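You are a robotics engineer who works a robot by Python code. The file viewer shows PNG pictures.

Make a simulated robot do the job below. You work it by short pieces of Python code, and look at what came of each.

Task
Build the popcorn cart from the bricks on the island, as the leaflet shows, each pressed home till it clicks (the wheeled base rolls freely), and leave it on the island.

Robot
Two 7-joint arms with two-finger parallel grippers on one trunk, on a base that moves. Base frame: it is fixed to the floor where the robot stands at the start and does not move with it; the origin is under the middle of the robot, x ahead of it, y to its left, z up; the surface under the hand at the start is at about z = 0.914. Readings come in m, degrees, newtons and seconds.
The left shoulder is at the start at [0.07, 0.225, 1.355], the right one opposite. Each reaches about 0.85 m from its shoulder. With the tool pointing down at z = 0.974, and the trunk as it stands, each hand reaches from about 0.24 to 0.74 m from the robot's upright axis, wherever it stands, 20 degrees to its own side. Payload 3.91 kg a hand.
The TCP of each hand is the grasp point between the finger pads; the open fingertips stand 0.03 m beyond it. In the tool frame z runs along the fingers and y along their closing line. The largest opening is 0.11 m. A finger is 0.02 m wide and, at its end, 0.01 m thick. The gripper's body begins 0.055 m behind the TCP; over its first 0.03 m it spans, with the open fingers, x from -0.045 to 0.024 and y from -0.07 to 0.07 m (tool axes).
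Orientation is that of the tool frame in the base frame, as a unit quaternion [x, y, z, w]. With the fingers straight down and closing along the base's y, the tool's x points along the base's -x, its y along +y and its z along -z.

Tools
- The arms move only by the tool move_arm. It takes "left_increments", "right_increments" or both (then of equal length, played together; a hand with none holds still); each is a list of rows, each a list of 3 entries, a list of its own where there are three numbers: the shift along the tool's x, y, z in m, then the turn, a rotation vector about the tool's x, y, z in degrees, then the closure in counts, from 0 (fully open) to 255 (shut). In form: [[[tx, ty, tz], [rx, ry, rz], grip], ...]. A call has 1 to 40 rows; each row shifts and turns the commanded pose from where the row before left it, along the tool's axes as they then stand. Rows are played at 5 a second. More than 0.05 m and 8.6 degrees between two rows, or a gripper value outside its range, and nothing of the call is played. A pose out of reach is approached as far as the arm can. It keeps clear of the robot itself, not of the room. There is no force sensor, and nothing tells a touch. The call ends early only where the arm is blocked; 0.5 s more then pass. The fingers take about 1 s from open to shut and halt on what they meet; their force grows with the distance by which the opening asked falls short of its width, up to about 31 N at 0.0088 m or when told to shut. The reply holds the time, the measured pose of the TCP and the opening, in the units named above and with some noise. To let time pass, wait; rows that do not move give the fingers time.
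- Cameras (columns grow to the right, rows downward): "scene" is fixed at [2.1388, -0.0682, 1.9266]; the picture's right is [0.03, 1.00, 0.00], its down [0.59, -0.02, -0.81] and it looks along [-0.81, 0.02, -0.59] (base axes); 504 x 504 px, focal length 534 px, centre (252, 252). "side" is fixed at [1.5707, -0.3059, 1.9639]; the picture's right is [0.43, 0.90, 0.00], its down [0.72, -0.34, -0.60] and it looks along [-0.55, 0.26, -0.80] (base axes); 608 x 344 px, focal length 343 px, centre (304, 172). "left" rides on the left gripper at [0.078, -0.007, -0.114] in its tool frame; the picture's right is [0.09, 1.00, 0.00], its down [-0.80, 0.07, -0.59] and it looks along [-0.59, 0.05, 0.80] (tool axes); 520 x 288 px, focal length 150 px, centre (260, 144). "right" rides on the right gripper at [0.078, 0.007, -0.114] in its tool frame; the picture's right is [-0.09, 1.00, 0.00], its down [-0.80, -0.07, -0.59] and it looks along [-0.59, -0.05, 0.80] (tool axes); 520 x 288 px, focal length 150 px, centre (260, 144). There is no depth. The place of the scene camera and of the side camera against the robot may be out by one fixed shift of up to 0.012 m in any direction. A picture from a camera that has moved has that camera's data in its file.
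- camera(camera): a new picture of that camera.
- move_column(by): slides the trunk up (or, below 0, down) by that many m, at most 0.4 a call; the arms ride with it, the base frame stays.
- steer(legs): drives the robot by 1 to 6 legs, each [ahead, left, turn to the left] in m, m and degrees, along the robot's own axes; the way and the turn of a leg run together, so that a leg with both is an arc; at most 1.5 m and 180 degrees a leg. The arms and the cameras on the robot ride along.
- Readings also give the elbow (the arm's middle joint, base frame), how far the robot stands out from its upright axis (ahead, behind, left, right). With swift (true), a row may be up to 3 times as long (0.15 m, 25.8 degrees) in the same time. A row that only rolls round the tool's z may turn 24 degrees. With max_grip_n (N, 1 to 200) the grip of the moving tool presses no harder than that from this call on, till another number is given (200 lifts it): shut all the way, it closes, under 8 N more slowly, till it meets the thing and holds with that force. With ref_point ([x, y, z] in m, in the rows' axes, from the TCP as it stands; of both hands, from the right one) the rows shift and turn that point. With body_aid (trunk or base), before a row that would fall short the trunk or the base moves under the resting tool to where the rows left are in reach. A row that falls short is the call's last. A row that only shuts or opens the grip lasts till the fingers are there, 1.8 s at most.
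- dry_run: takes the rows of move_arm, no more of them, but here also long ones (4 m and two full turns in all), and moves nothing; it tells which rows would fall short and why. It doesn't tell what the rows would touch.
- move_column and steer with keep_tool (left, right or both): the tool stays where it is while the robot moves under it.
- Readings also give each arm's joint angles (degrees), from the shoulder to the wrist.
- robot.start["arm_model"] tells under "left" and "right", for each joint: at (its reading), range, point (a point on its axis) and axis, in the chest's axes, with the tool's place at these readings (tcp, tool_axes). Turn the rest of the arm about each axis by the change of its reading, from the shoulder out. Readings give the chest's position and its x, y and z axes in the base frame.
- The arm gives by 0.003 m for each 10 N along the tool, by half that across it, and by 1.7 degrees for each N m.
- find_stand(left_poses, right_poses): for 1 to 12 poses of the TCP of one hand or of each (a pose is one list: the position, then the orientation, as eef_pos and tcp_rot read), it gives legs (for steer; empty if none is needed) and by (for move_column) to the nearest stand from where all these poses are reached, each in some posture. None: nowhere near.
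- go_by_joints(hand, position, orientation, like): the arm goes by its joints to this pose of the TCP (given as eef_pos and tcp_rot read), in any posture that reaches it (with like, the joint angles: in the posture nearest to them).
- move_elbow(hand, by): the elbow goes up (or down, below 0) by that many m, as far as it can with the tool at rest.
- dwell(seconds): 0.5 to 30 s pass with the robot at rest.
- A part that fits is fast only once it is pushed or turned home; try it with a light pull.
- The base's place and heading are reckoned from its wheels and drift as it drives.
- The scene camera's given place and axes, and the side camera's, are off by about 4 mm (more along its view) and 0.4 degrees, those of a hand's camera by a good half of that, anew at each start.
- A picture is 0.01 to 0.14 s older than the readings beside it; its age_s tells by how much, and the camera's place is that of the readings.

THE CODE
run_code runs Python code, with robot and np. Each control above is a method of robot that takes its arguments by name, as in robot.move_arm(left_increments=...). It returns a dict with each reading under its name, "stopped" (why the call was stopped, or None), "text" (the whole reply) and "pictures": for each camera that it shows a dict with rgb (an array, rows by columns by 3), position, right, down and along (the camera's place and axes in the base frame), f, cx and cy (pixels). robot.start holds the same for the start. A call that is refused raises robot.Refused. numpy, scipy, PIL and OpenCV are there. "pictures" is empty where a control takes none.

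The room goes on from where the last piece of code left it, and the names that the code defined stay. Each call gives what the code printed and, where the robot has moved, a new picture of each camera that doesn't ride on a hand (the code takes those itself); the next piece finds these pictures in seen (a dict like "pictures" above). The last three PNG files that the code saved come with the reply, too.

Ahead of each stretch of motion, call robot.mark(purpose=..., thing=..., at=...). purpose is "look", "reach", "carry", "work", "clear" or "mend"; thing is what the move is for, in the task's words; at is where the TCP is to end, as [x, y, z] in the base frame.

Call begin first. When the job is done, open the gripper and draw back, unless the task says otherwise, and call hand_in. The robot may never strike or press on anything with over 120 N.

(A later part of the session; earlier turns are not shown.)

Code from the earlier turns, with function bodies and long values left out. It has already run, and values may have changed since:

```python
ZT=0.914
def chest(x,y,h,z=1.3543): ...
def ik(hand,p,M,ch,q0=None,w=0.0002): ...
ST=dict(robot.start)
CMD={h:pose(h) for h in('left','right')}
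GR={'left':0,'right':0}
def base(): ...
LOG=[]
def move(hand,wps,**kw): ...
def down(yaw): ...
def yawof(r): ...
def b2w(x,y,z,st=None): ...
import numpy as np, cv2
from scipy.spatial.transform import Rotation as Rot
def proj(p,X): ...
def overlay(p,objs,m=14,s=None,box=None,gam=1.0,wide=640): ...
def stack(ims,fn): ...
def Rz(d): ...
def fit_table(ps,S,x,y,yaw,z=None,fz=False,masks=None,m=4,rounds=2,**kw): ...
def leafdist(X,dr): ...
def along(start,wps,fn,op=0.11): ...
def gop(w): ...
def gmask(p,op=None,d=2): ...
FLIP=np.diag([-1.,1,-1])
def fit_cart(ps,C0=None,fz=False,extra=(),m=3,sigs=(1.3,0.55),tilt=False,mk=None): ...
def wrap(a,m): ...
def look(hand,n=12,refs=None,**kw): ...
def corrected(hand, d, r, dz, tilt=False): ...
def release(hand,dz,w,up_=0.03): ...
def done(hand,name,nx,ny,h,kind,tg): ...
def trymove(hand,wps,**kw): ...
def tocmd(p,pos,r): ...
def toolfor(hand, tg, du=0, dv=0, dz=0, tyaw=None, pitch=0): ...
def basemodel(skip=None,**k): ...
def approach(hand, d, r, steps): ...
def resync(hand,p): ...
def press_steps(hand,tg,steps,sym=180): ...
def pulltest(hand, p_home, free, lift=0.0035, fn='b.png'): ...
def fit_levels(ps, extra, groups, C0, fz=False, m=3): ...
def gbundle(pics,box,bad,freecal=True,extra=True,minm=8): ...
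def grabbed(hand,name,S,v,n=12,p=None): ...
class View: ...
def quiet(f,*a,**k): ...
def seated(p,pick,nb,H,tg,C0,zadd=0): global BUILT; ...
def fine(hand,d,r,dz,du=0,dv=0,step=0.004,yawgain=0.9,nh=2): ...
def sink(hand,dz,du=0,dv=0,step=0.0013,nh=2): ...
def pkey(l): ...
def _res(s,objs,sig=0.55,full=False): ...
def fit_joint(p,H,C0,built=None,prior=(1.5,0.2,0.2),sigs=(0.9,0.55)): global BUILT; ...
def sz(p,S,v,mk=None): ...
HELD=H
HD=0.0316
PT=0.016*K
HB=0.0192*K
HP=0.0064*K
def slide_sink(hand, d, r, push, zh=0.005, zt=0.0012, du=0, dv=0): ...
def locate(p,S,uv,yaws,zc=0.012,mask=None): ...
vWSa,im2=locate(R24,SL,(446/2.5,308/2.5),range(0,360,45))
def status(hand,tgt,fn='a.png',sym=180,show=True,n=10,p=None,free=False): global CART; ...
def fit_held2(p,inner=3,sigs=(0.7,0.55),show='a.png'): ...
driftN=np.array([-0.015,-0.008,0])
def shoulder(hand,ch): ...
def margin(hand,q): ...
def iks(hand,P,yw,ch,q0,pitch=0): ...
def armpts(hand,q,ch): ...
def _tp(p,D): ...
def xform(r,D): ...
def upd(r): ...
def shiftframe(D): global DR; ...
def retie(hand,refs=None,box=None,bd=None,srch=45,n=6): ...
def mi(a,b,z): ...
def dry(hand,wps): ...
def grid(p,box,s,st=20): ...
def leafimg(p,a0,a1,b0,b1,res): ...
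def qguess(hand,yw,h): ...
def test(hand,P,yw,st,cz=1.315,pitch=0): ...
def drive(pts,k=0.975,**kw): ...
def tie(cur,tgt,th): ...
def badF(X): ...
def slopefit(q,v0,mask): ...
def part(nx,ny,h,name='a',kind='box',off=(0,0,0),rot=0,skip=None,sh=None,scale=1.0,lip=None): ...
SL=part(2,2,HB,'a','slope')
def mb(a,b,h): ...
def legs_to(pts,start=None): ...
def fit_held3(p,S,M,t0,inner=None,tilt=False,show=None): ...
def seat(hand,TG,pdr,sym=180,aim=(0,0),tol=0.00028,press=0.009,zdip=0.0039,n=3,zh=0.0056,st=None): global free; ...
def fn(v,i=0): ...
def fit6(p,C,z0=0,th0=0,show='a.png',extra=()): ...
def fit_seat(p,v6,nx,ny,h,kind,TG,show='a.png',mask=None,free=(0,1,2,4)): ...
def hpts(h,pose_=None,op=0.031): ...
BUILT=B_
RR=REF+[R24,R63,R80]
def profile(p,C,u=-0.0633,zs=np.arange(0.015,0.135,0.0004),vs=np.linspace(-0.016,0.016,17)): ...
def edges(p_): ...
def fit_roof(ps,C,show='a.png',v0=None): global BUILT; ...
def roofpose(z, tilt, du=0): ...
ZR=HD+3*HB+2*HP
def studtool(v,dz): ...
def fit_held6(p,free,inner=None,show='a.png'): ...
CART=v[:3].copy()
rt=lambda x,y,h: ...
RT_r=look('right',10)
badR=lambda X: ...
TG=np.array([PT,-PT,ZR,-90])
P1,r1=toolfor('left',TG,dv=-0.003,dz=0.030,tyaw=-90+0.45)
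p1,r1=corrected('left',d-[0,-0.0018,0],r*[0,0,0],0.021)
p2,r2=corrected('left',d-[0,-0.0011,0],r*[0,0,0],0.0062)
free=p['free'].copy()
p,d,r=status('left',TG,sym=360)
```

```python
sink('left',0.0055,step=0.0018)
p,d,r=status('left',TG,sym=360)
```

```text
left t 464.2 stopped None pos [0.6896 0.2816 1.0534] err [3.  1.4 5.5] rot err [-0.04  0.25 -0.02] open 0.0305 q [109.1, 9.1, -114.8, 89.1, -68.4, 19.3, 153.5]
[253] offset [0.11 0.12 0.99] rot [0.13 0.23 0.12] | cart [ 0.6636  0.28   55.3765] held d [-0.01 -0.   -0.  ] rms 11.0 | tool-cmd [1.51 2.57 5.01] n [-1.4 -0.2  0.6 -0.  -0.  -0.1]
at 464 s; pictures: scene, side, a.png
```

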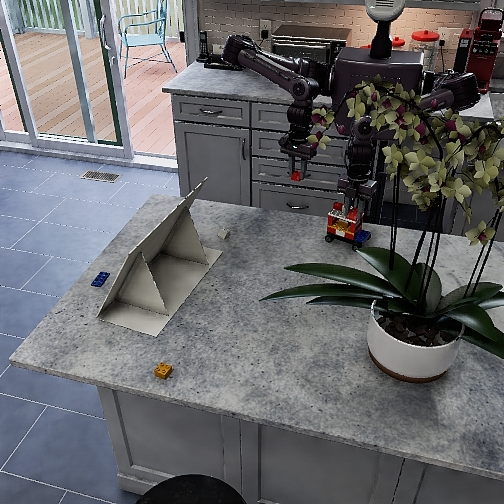

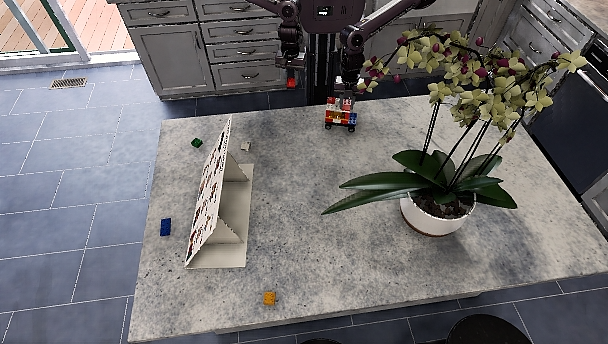

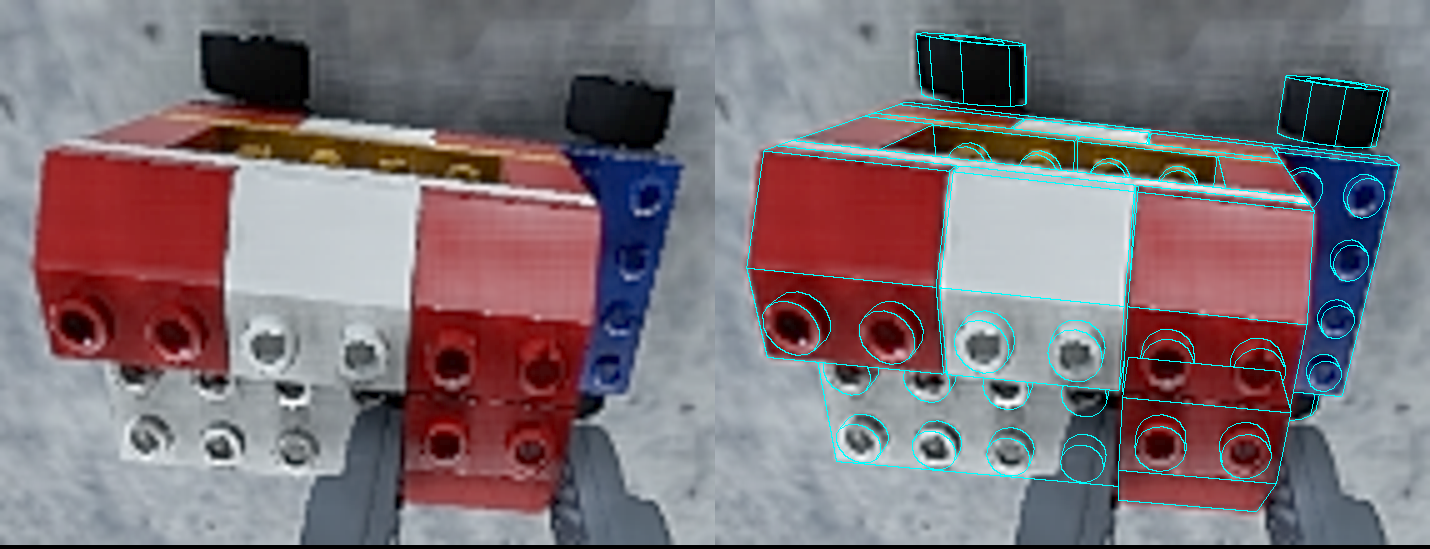

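```python
sink('left',0.0048,step=0.002)
p,d,r=status('left',TG,sym=360,show=False)
```

```text
left t 465.3 stopped None pos [0.6896 0.2815 1.0534] err [ 3.   1.3 10.3] rot err [-0.04  0.25 -0.02] open 0.0305 q [109.0, 9.0, -114.8, 88.8, -68.4, 19.3, 153.3]
[254] offset [0.09 0.07 0.93] rot [0.12 0.26 0.14] | cart [ 0.6635  0.2799 55.3534] held d [-0.01 -0.   -0.  ] rms 11.3 | tool-cmd [1.45 2.46 9.76] n [-1.4 -0.1  0.5 -0.  -0.  -0.1]
at 465 s; pictures: scene, side
```

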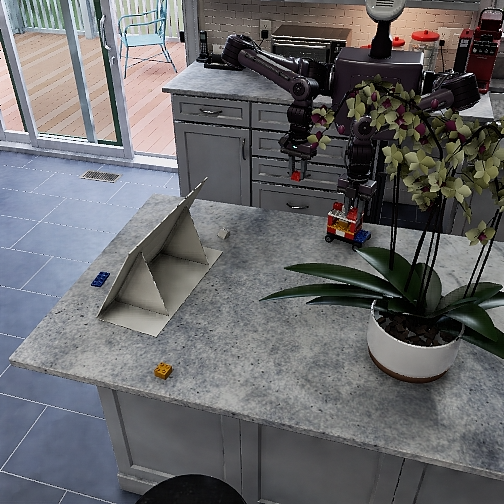

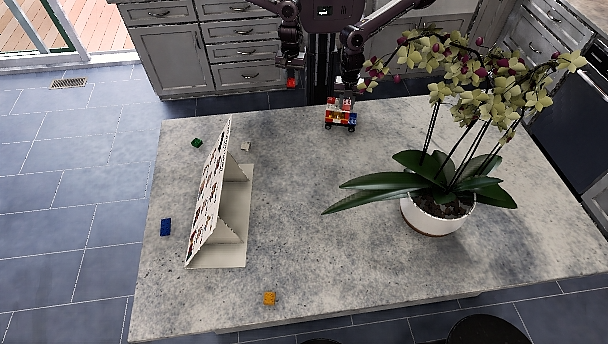

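```python
q,hr,cr=pulltest('left',p,free)
```

```text
left t 466.4 stopped None pos [0.6885 0.2821 1.0555] err [ 2.4  3.2 -0.7] rot err [ 0.03  0.11 -0.13] open 0.0305 q [109.4, 9.3, -114.3, 89.7, -68.9, 19.2, 153.7]
loc 255 655 n [-1.64  0.1   0.07  0.04  0.03 -0.1 ] res 0.06 tool [0.688  0.2824 1.0556] -cmd [ 1.83  3.51 -0.68] [-0.08  0.2  -0.05]
hand rose 2.69 cart rose 2.68 [ 0.6635  0.2799 55.2669  0.0028]
at 466 s; pictures: scene, side, b.png
```

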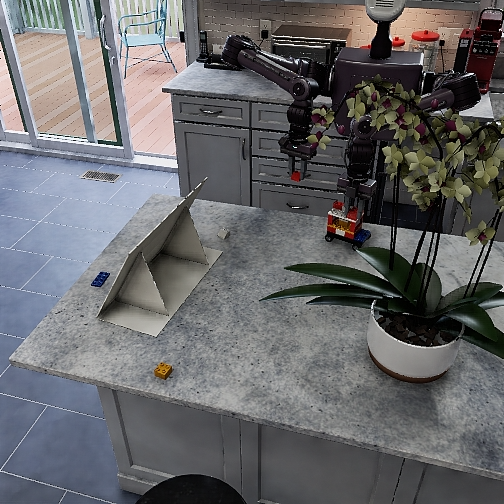

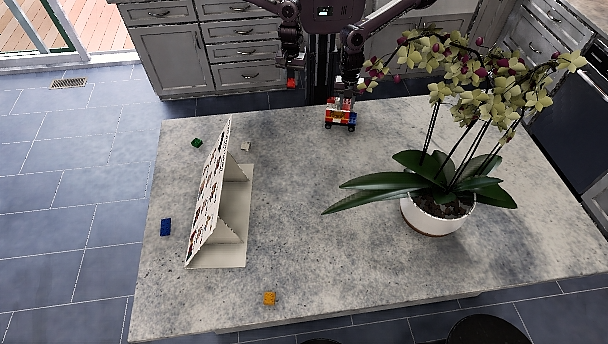

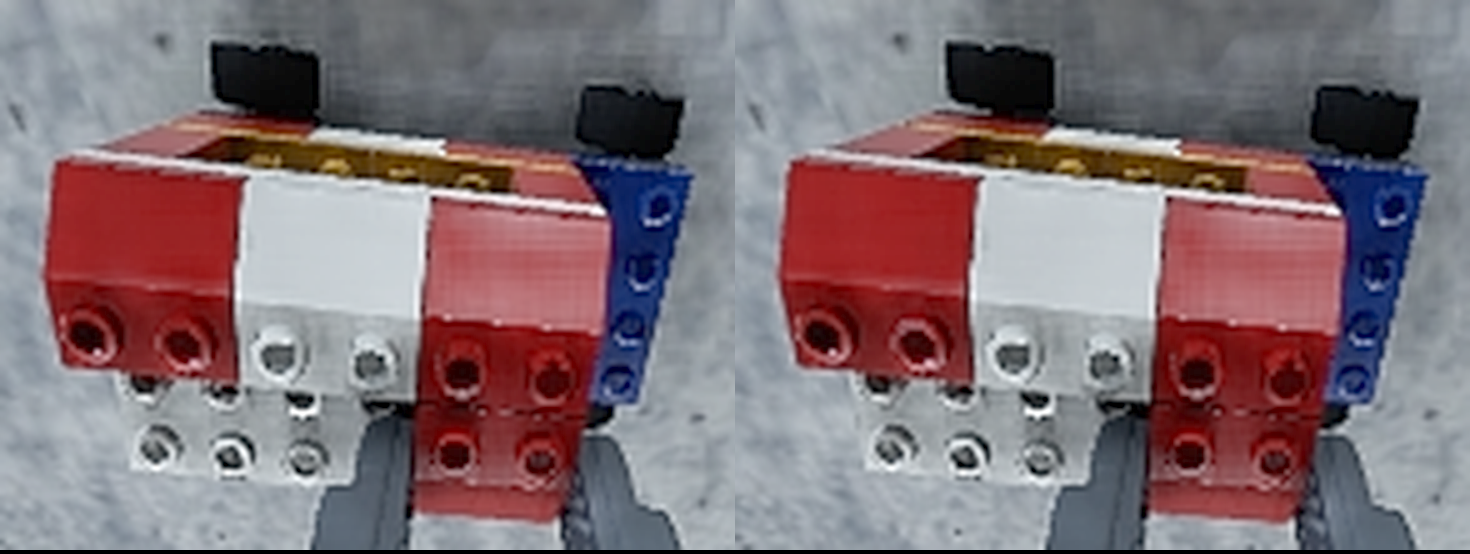

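```python
hb=base();Pt=b2w(0.39,0.18,1.10)
robot.mark(purpose='clear',thing='red slope',at=list(map(float,Pt)))
w=release('left',0.0030,0.042,0.035)
w+=[(Pt,down(hb[2]-25),gop(0.05))]
trymove('left',w)
done('left','red slope',2,2,HB,'slope',TG)
TG=np.array([-3*PT,-PT,ZR,-90])
HELD['right'].update(t=np.array([-0.0005,0.0001,0.0370]),M=Rz(-0.2)@FLIP@Rz(180))
P1,r1=toolfor('right',TG,dv=-0.003,dz=0.030,tyaw=90)
robot.mark(purpose='carry',thing='red slope',at=list(map(float,P1-[0,0,0.03])))
if trymove('right',[(P1+[-0.015,-0.02,0.012],r1,255),(P1,r1,255),(P1,r1,255)]):
    p,d,r=status('right',TG,sym=360)
    fit_held3(p,SL,HELD['right']['M'],HELD['right']['t']);fit_held3(p,SL,HELD['right']['M'],HELD['right']['t'],inner=4);fit_held2(p,inner=4,show='b.png')
print(HP,HD,HB)
```

```text
left t 469.9 stopped None pos [0.6553 0.4849 1.1004] err [1.8 3.8 0.4] rot err [-0.19 -0.17  0.33] open 0.0505 q [123.9, 48.5, -118.8, 126.6, -74.9, 15.6, 140.3]
right t 472.1 stopped None pos [0.6544 0.2278 1.084 ] err [ 1.8 -0.   0.1] rot err [-0.   -0.   -0.28] open 0.0307 q [116.1, 18.8, -116.3, 100.7, -68.2, 20.7, 7.2]
[256] offset [ 1.06 -4.06 30.57] rot [-0.08 -0.2  -0.14] | cart [ 0.6633  0.2797 55.4469] held d [-0. -0.  0.] rms 10.4 | tool-cmd [ 1.06  1.77 -0.64] n [-0.6  0.8 -0.4  0.1  0.1 -0.1]
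256 [-2.73 -0.06 41.6 ] [-0.14] 11.0
256 [-2.96 -0.15 41.83] [-0.13] 14.5
held t [-0.72 -0.16 37.  ] dyaw 0.17 rms 14.9
0.006368 0.0316 0.019104
at 472 s; pictures: scene, side, a.png, b.png
```

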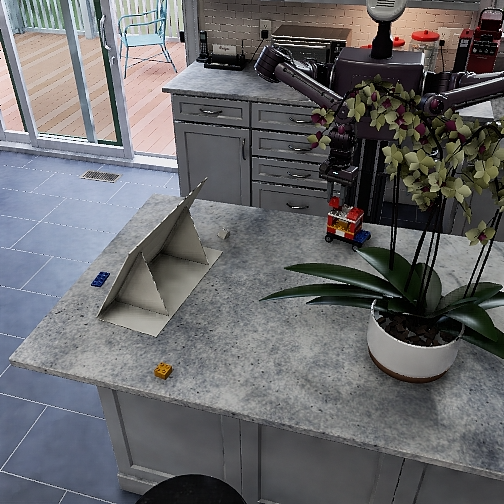

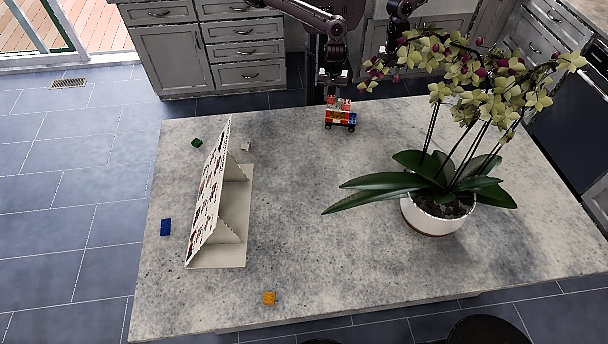

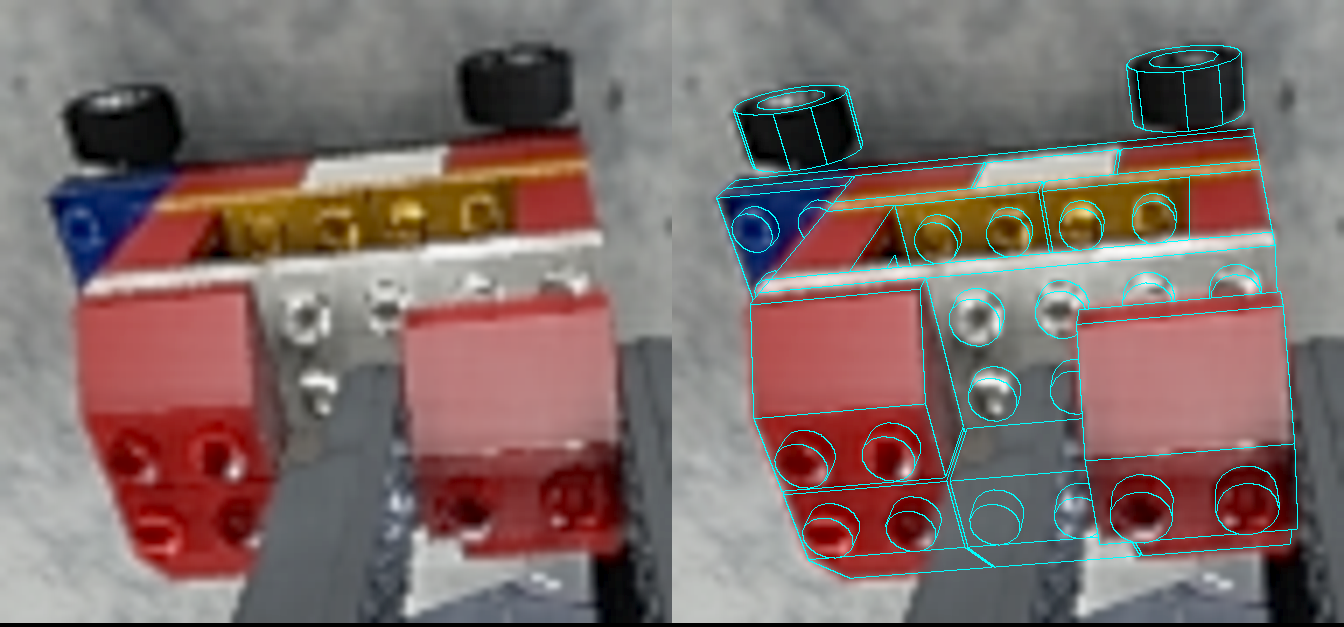

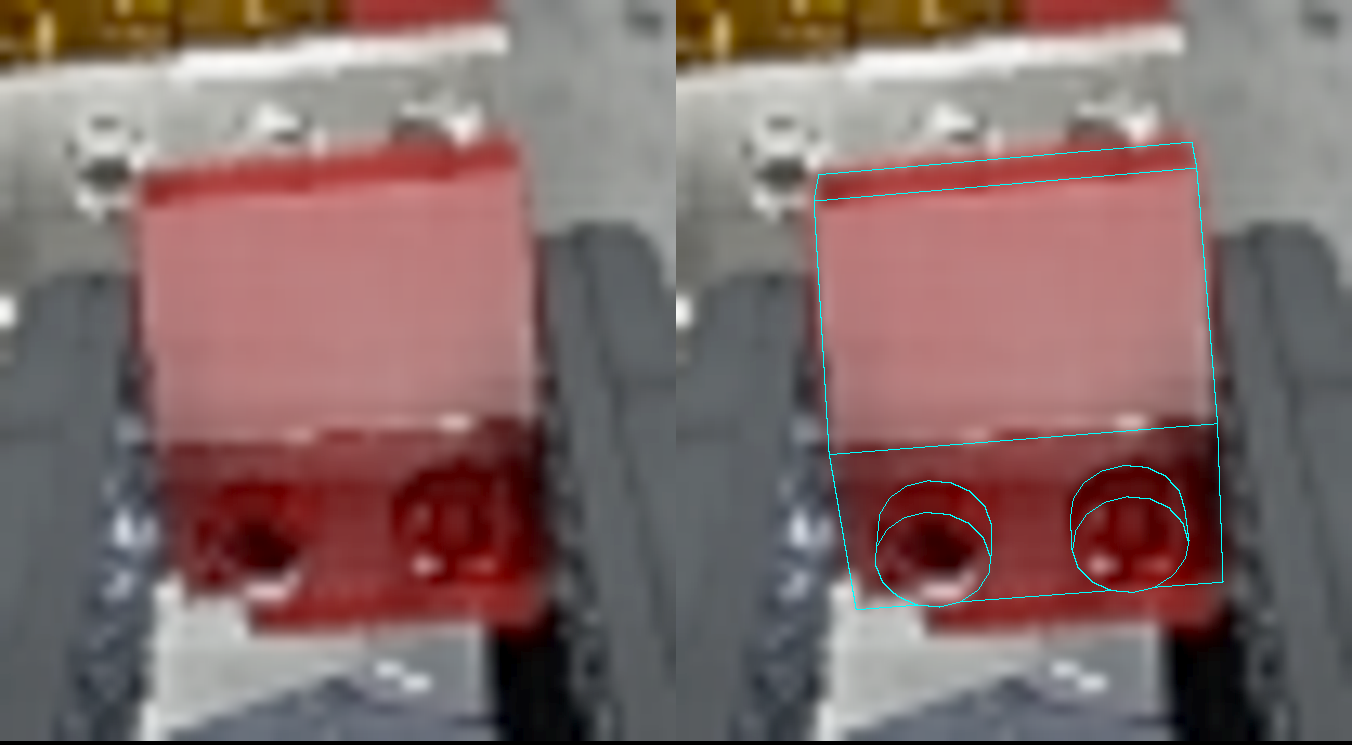

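```python
p1,r1=corrected('right',d-[0,-0.002,0],r*[0,0,0],0.021);p2,r2=corrected('right',d-[0,-0.0012,0],r*[0,0,0],0.0066)
move('right',[(p1,r1,255,0.005),(p2,r2,255,0.005),(p2,r2,255),(p2,r2,255)])
p,d,r=status('right',TG,sym=360)
```

```text
right t 473.6 stopped None pos [0.6504 0.2286 1.0598] err [ 0.8  0.1 -0.1] rot err [-0.   -0.   -0.28] open 0.0307 q [113.5, 18.7, -117.3, 101.3, -66.6, 17.7, 7.9]
[257] offset [-0.81 -0.24  6.64] rot [-0.1  -0.18 -0.14] | cart [ 0.6634  0.2797 55.444 ] held d [-0. -0. -0.] rms 9.5 | tool-cmd [-0.13  1.68 -0.59] n [-0.4  1.8 -0.1  0.  -0.  -0. ]
at 474 s; pictures: scene, side, a.png
```

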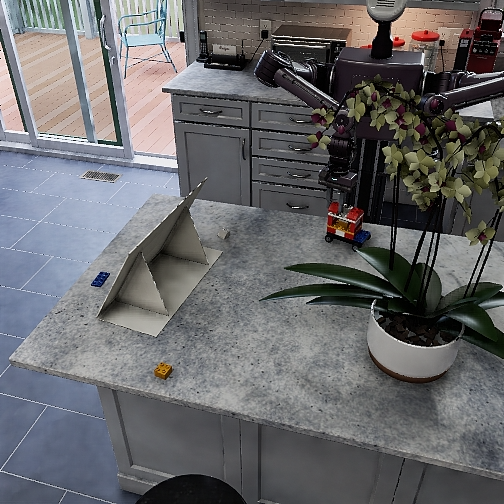

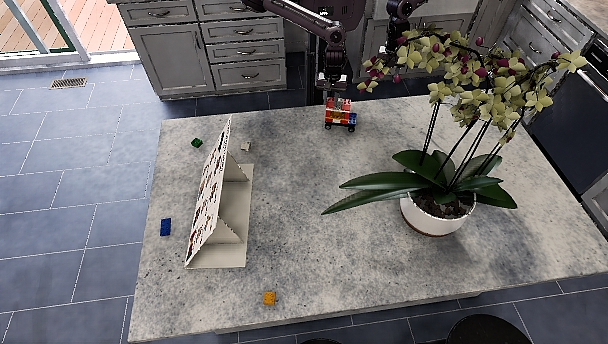

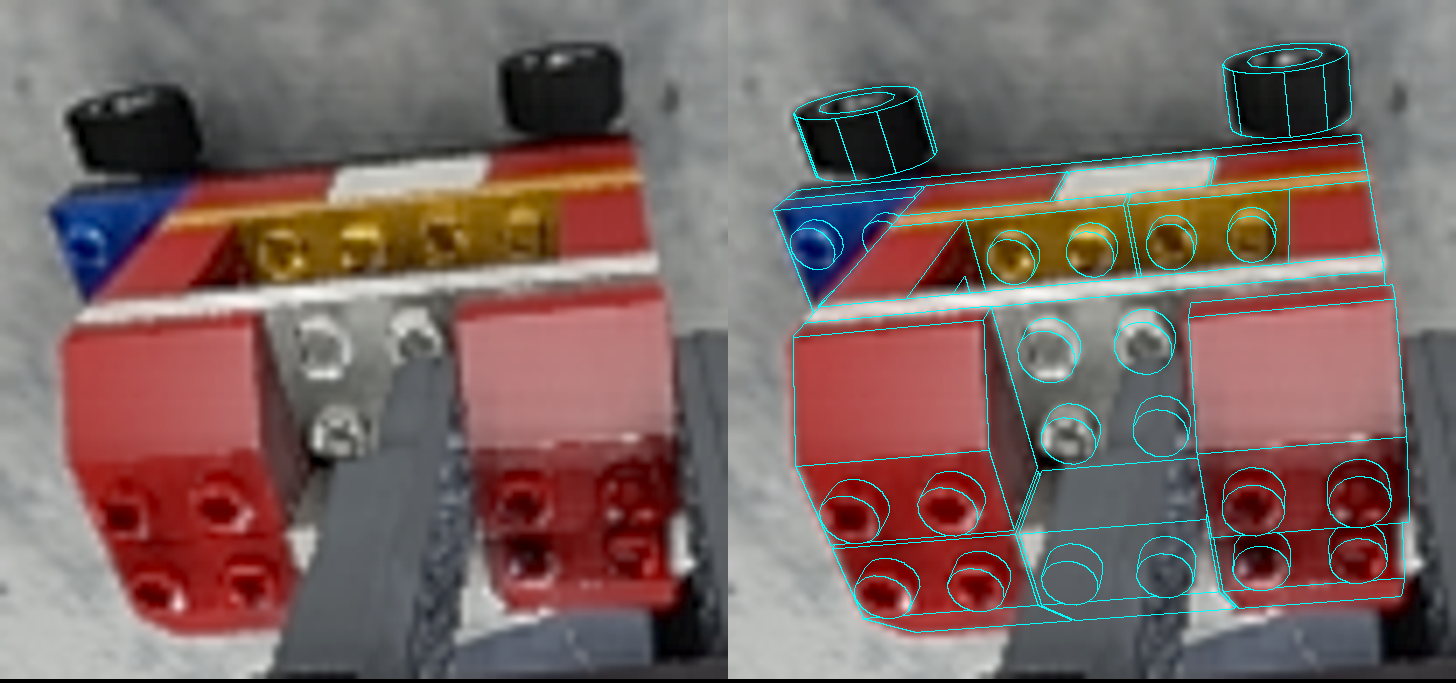

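```python
robot.mark(purpose='work',thing='red slope',at=list(map(float,CMD['right'][0]-[0,0,d[2]])))
free=p['free'].copy()
slide_sink('right',d*[0.9,1,1],r,(0,0.0002),zh=0.0054,zt=0.0016)
p,d,r=status('right',TG,sym=360,show=False)
```

```text
right t 475.1 stopped None pos [0.6496 0.2301 1.056 ] err [-0.   0.6  1.2] rot err [-0.   -0.   -0.28] open 0.0307 q [112.9, 18.5, -117.5, 101.0, -66.3, 17.3, 7.8]
[258] offset [0.04 0.6  2.82] rot [-0.09 -0.24 -0.37] | cart [ 0.6635  0.2797 55.6931] held d [-0. -0.  0.] rms 9.8 | tool-cmd [-0.08  1.89  0.63] n [-1.9 -0.3 -0.9  0.   0.1  0. ]
at 475 s; pictures: scene, side
```

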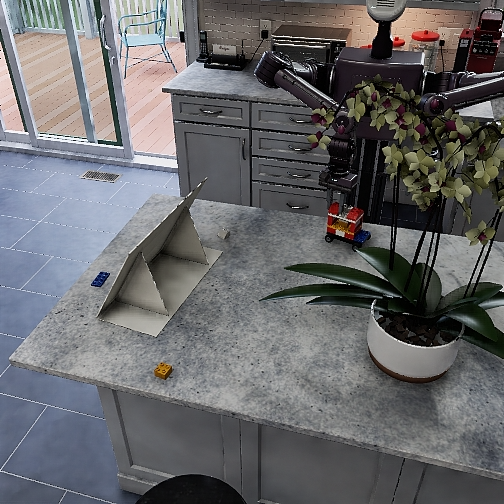

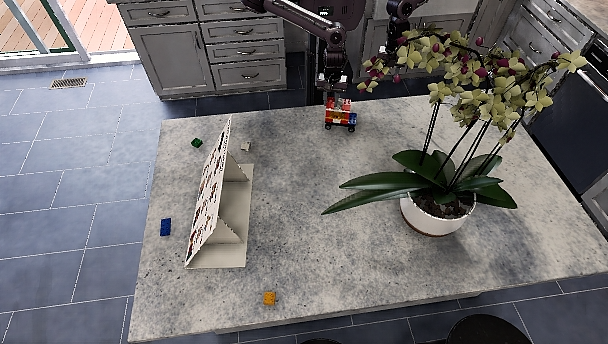

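```python
sink('right',0.0055,du=0.0002,dv=-0.0002,step=0.0018)
p,d,r=status('right',TG,sym=360)
fit6(p,CART)
```

```text
right t 476.4 stopped None pos [0.6498 0.2302 1.0527] err [-0.1  0.8  3.4] rot err [ 0.07 -0.14 -0.28] open 0.0307 q [112.5, 18.3, -117.6, 100.8, -66.0, 16.8, 7.8]
[259] offset [-0.04  0.6  -0.27] rot [-0.18 -0.34 -0.31] | cart [ 0.6642  0.2806 55.6326] held d [-0.01 -0.   -0.  ] rms 9.8 | tool-cmd [0.14 2.67 3.03] n [ 1.3  1.9 -0.4  0.2  0.   0. ]
cart [ 0.6647  0.2798 55.6993 -0.0004 -0.6713  0.2863] 10.3
held in cart frame [-0.22  0.34 -0.26] [  0.88  -0.1  -90.38]
at 476 s; pictures: scene, side, a.png
```

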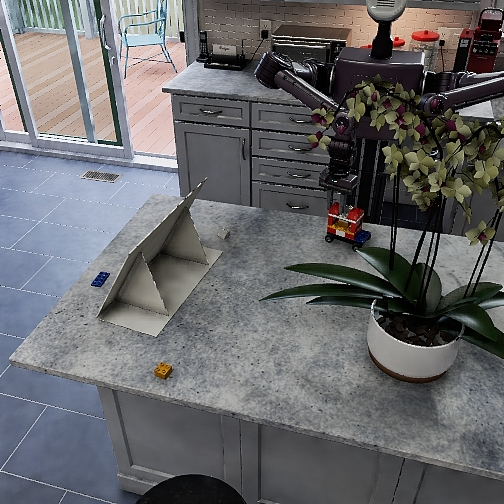

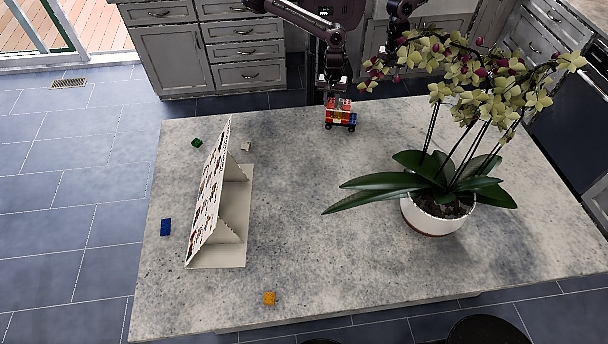

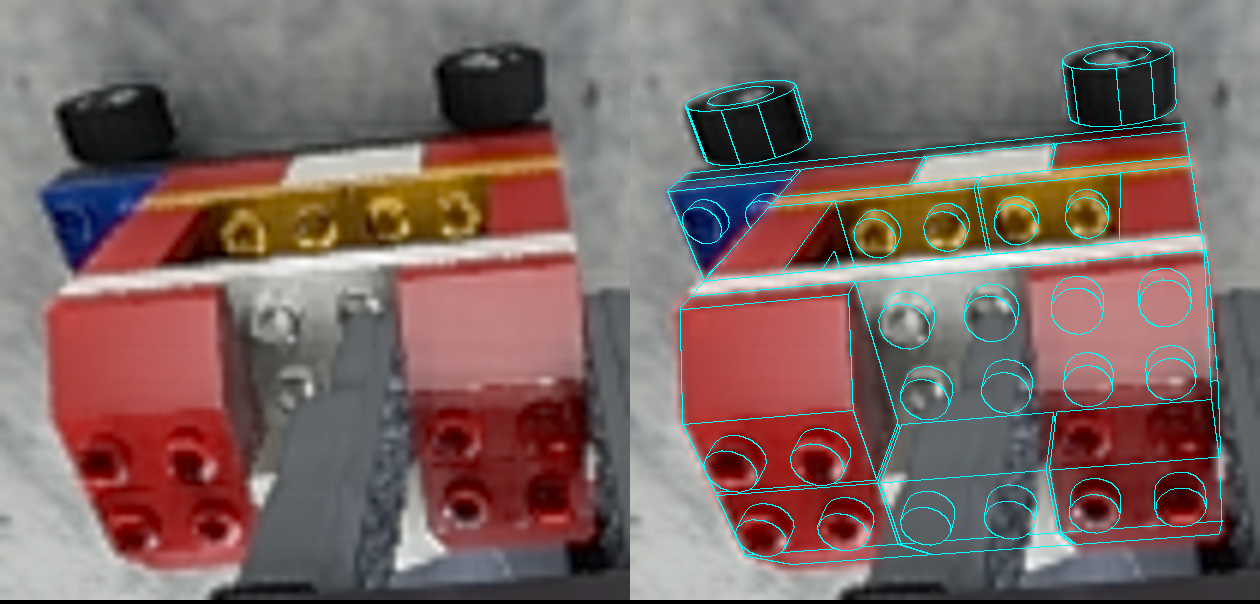

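```python
print(len(LOG),ST['clock'],CMD['right'][0],GR,len(BUILT),TG)
p,d,r=status('right',TG,sym=360,show=False)
```

```text
260 476.4 [0.6499 0.2295 1.0493] {'left': 139, 'right': 255} 15 [ -0.0478  -0.0159   0.1016 -90.    ]
[260] offset [ 0.06  0.6  -0.28] rot [-0.18 -0.34 -0.33] | cart [ 0.6641  0.2804 55.6533] held d [-0.01 -0.   -0.  ] rms 9.8 | tool-cmd [0.1  2.63 3.03] n [ 1.2  1.9 -0.4  0.2  0.   0. ]
at 476 s; pictures: none, as the robot has not moved
```

```python
robot.mark(purpose='work',thing='red slope',at=list(map(float,p['tool'][0])))
sink('right',0.0048,step=0.0018)
p,d,r=status('right',TG,sym=360,show=False)
fit6(p,CART)
```

```text
right t 477.5 stopped None pos [0.6508 0.2311 1.0533] err [0.9 1.7 8.8] rot err [ 0.22 -0.07 -0.28] open 0.0307 q [112.2, 18.2, -117.6, 100.1, -65.9, 17.1, 7.4]
[261] offset [-0.16  0.6  -0.43] rot [ 0.03 -0.41 -0.46] | cart [ 0.6646  0.2813 55.7477] held d [-0.01 -0.   -0.  ] rms 9.9 | tool-cmd [0.66 3.14 7.68] n [-1.4  1.4  0.4  0.1  0.  -0. ]
cart [ 0.6653  0.2808 55.6792  0.0002 -0.484  -0.0686] 10.1
held in cart frame [-0.    0.55 -0.67] [  0.67   0.14 -90.39]
at 478 s; pictures: scene, side, a.png
```

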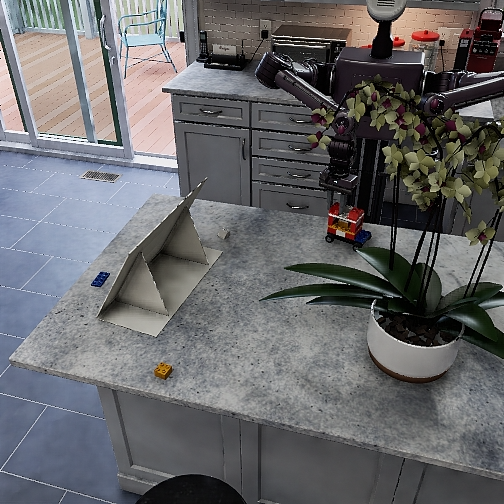

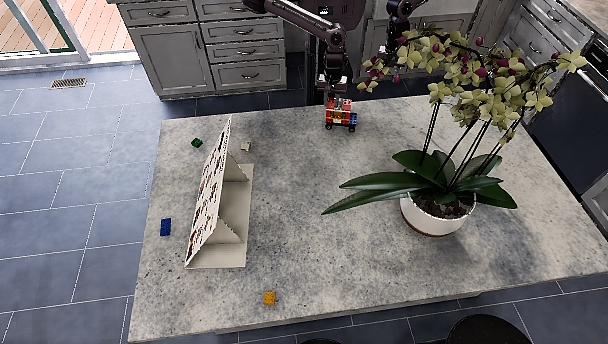

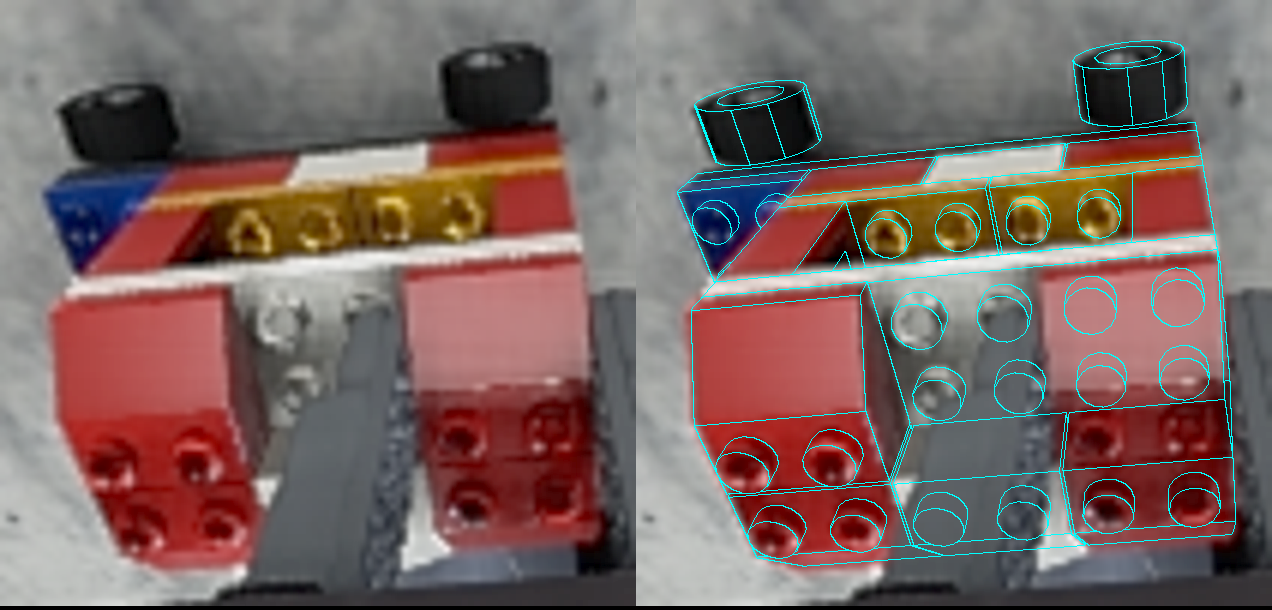

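```python
q,hr,cr=pulltest('right',p,free)
```

```text
right t 478.4 stopped None pos [0.6505 0.2308 1.0541] err [-0.2 -0.1 -2.2] rot err [-0.14 -0.07 -0.17] open 0.0307 q [112.6, 18.1, -117.3, 100.7, -66.6, 17.1, 7.9]
loc 262 563 n [-1.5   1.65 -0.5   0.08  0.18 -0.05] res 0.09 tool [0.651  0.232  1.0535] -cmd [ 0.28  1.04 -2.84] [ 0.01 -0.07 -0.28]
hand rose 1.25 cart rose 1.43 [ 0.6651  0.2793 55.4488  0.0023]
at 478 s; pictures: scene, side, b.png
```

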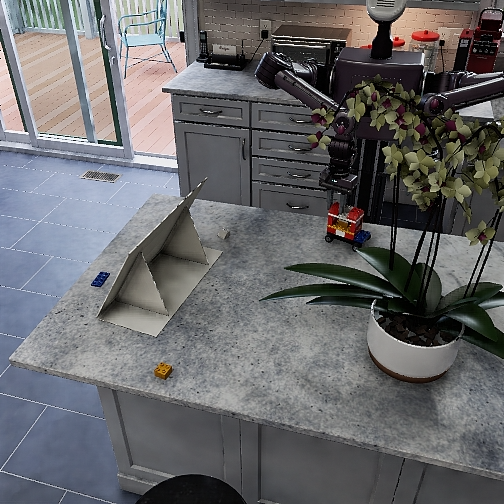

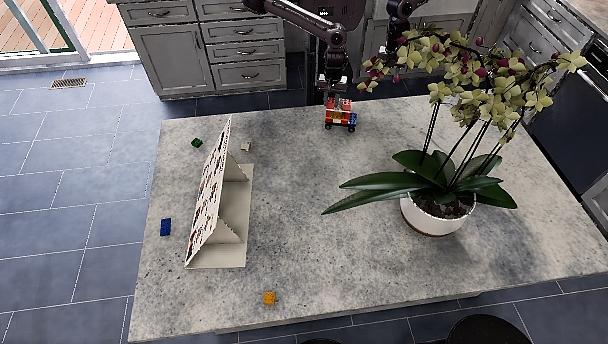

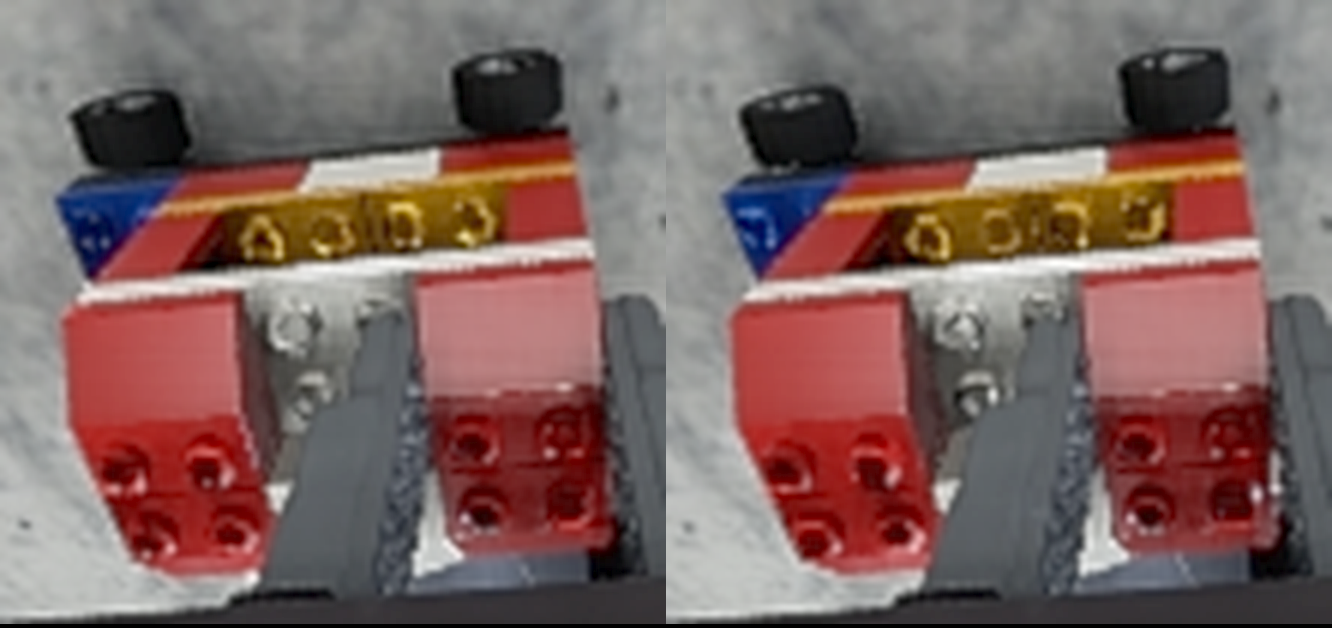

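```python
Pg,rg=studtool(vWSa,0.0018);print(vWSa,Pg,yawof(rg))
w0=release('right',0.0026,0.040,0.038)
w1=[(np.array([0.60,0.06,1.09]),down(100),gop(0.03)),(Pg+[-0.02,0.025,0.075],down(58),gop(0.02)),(Pg+[0,0,0.030],rg,gop(0.016))]
print(along(CMD['right'],w0+w1+[(Pg,rg)],lambda X:leafdist(X,driftN),0.03))
ch=chest(*base(),1.315);q_=np.array(ST['right_joint angles'])
for ww in w1+[(Pg,rg)]:
    q_,e,er=ik('right',ww[0],ww[1].as_matrix(),ch,q_);X,J=armpts('right',q_,ch);print(q_.round(0),round(e,4),round(leafdist(X,driftN),3),J[3].round(3))
print(dry('right',w0+w1+[(Pg,rg,100)]))
```

```text
[  0.6234  -0.1309 -38.4572] [ 0.6171 -0.126   0.9649] 51.54275713972791
[np.float64(0.325), np.float64(0.325), np.float64(0.325), np.float64(0.147), np.float64(0.065), np.float64(0.042), np.float64(0.042)]
[ 122.   46. -125.  108.  -74.   17.   30.] 0.0 0.251 [ 0.348 -0.065  1.422]
[ 114.   56. -128.   86.  -73.   15.   42.] 0.0 0.124 [ 0.319 -0.09   1.379]
[ 105.   51. -129.   75.  -67.   16.   45.] 0.0 0.093 [ 0.349 -0.083  1.358]
[ 102.   50. -129.   73.  -63.   16.   45.] 0.0 0.094 [ 0.356 -0.081  1.346]
every row is in reach
at 478 s; pictures: scene, side
```

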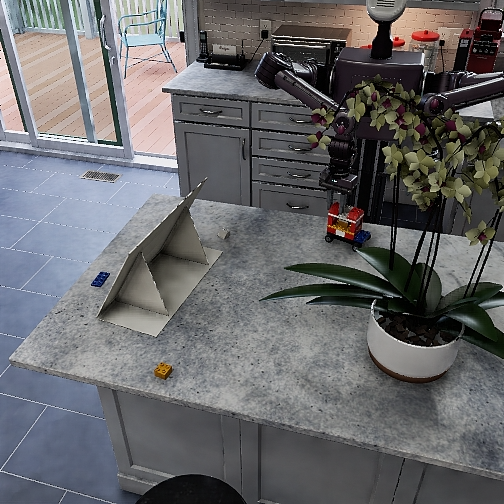

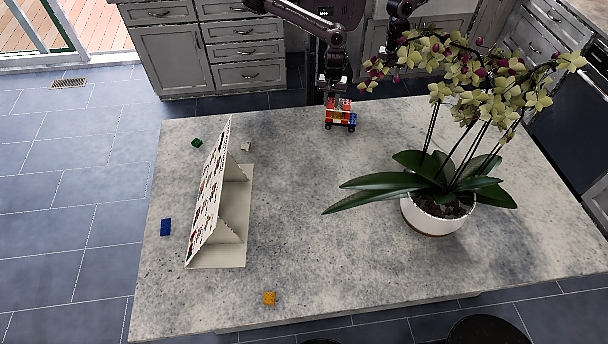

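```python
robot.mark(purpose='clear',thing='red slope',at=list(map(float,w0[-1][0])))
move('right',w0);done('right','red slope',2,2,HB,'slope',TG)
p=look('right');v,e,o=fit_cart([p]);CART=v[:3].copy();print(v,e);fit_levels([p],(),[[14],[15]],CART);chk1=p
robot.mark(purpose='reach',thing='white slope',at=list(map(float,Pg)))
move('right',w1+[w1[-1]])
hov=look('right',12,refs=RR+[RT_r])
uv=proj(hov['q'],np.r_[vWSa[:2],ZT+0.012]);v,im=locate(hov,SL,uv,[-38.5,-33,-44]);print(v,vWSa)
stack([overlay(p['q'],o,gam=0.7,m=6,wide=500),im],'a.png')
```

```text
right t 480.5 stopped None pos [0.6518 0.2307 1.0919] err [ 1.1 -0.2  0.2] rot err [-0.   -0.    0.34] open 0.0402 q [117.0, 18.6, -115.8, 101.4, -68.7, 21.4, 7.5]
loc 263 630 n [-0.59  0.77 -1.28  0.05  0.08 -0.01] res 0.08 tool [0.6507 0.2332 1.0908] -cmd [-0.07  2.3  -0.96] [ 0.01 -0.14  0.26]
[ 0.6654  0.2803 55.5685] 9.918376463259142
levels [ 0.6655  0.2802 55.6272] [0.21 0.86] 9.8
right t 485.0 stopped None pos [ 0.6163 -0.1258  0.9964] err [-0.9  0.2  1.5] rot err [-0.21 -0.35  0.23] open 0.0155 q [105.9, 51.4, -127.9, 75.9, -67.0, 15.2, 44.6]
loc 264 107 n [ 0.23  4.31  0.52  0.06 -0.05  0.04] res 0.11 tool [ 0.6177 -0.1224  0.9951] -cmd [0.52 3.57 0.15] [-0.24 -0.4   0.23]
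[(np.float64(10.3), [0.6228, -0.1311, -40.403]), (np.float64(10.3), [0.6228, -0.1311, -40.334]), (np.float64(10.3), [0.6228, -0.1312, -40.3646])]
[  0.6228  -0.1311 -40.403 ] [  0.6234  -0.1309 -38.4572]
at 485 s; pictures: scene, side, a.png
```

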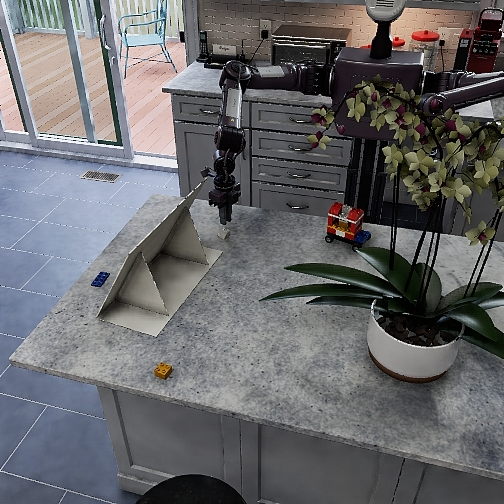

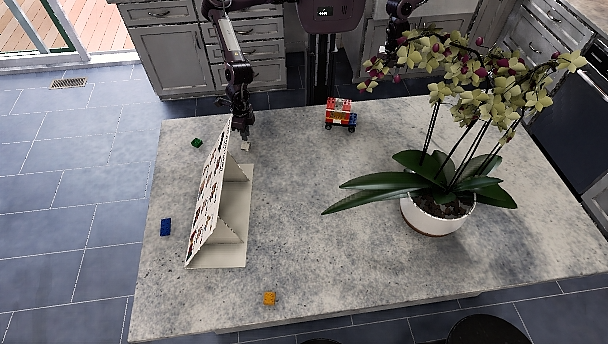

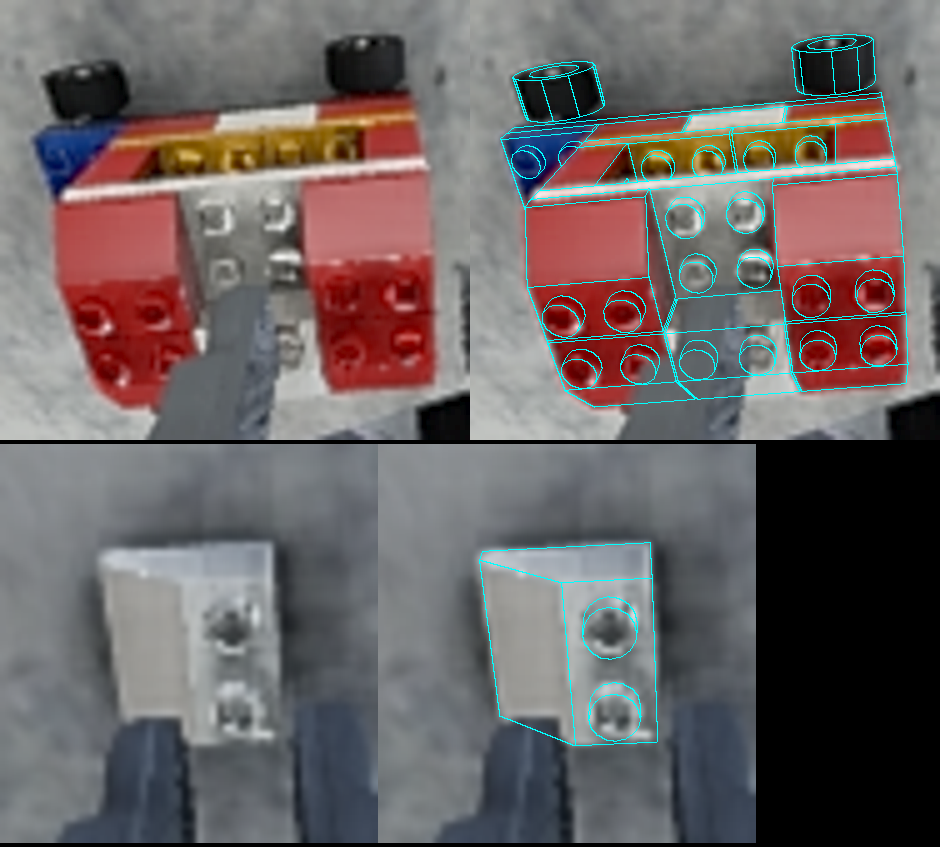

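```python
vWSa=v.copy();Pg,rg=studtool(vWSa,0.0015)
pc,rc=tocmd(hov,Pg,rg)
move('right',[(pc+[0,0,0.008],rc,gop(0.016),0.012),(pc,rc,gop(0.016),0.004),(pc,rc,gop(0.016)),(pc,rc,gop(0.016))])
p=look('right',12,refs=RR+[RT_r,hov])
v2,e,o=fit_table([p['q']],SL,*vWSa,masks=[gmask(p)]);print(v2,e)
pt,Mt=p['tool'];t=Mt.T@(np.r_[v2[:2],ZT]-pt);print(t*1000,yawof(Rot.from_matrix(Mt)),'tips over top',(pt[2]-ZT-HB-0.03)*1000)
stack([overlay(p['q'],o,gam=0.8,m=10,wide=500)],'a.png')
```

```text
right t 486.4 stopped None pos [ 0.6169 -0.1304  0.9645] err [ 0.7 -0.9  0. ] rot err [-0.01 -0.26  0.21] open 0.0155 q [98.2, 51.2, -122.5, 71.9, -66.1, 12.6, 44.5]
loc 265 227 n [ 0.05  3.64  1.73  0.01 -0.07 -0.04] res 0.09 tool [ 0.6174 -0.1263  0.965 ] -cmd [1.18 3.21 0.54] [-0.14 -0.28  0.12]
[  0.623   -0.1308 -39.8598] 11.40028568920277
[-0.1536 -6.8978 51.0295] 49.48056301517694 tips over top 1.8886097193453883
at 486 s; pictures: scene, side, a.png
```

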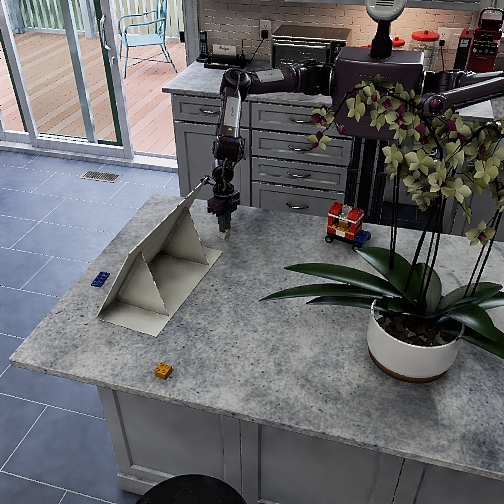

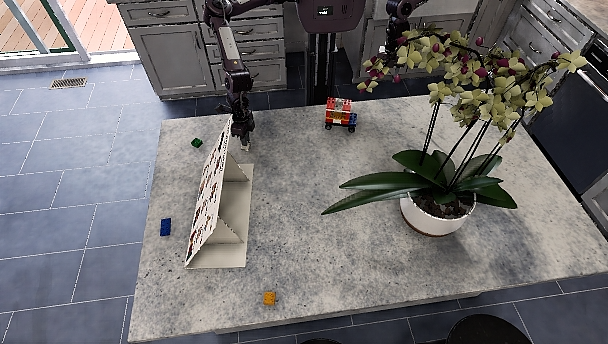

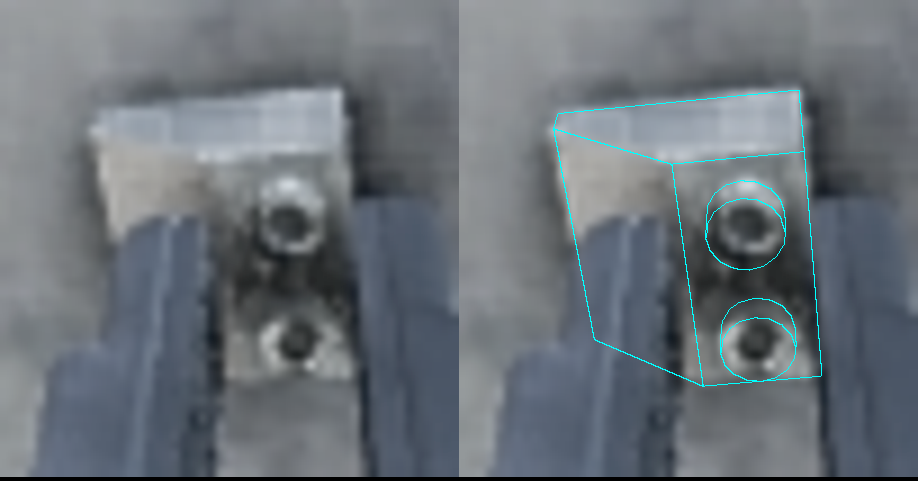

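```python
pc,rc=CMD['right']
move('right',[(pc,rc,255),(pc,rc,255),(pc+[0,0,0.012],rc,255,0.006)])
HELD['right']=dict(name='white slope',S=SL,M=FLIP@Rz(-90),t=np.array([t[0],-0.0083,t[2]]),pick=p)
p=look('right',12,refs=RR+[RT_r,hov]);M_,t_=fit_held2(p,inner=4);fit_held3(p,SL,M_,t_);fit_held6(p,[0,1,3,5],show=None)
```

```text
right t 488.0 stopped None pos [ 0.617  -0.1316  0.9767] err [ 0.7 -2.1  0.2] rot err [-0.06 -0.15  0.1 ] open 0.0088 q [99.7, 51.7, -122.2, 72.5, -67.7, 12.8, 44.2]
loc 266 229 n [-1.11  2.    0.4  -0.1  -0.03  0.05] res 0.07 tool [ 0.6176 -0.1267  0.9769] -cmd [1.37 2.86 0.44] [-0.11 -0.23  0.15]
held t [ 0.14 -8.07 51.03] dyaw 0.03 rms 7.3
266 [ 1.05 -7.79 48.38] [-0.61] 10.0
266 {0: 0.26, 1: 0.67, 3: 1.72, 5: 0.09} 10.1
at 488 s; pictures: scene, side, a.png
```

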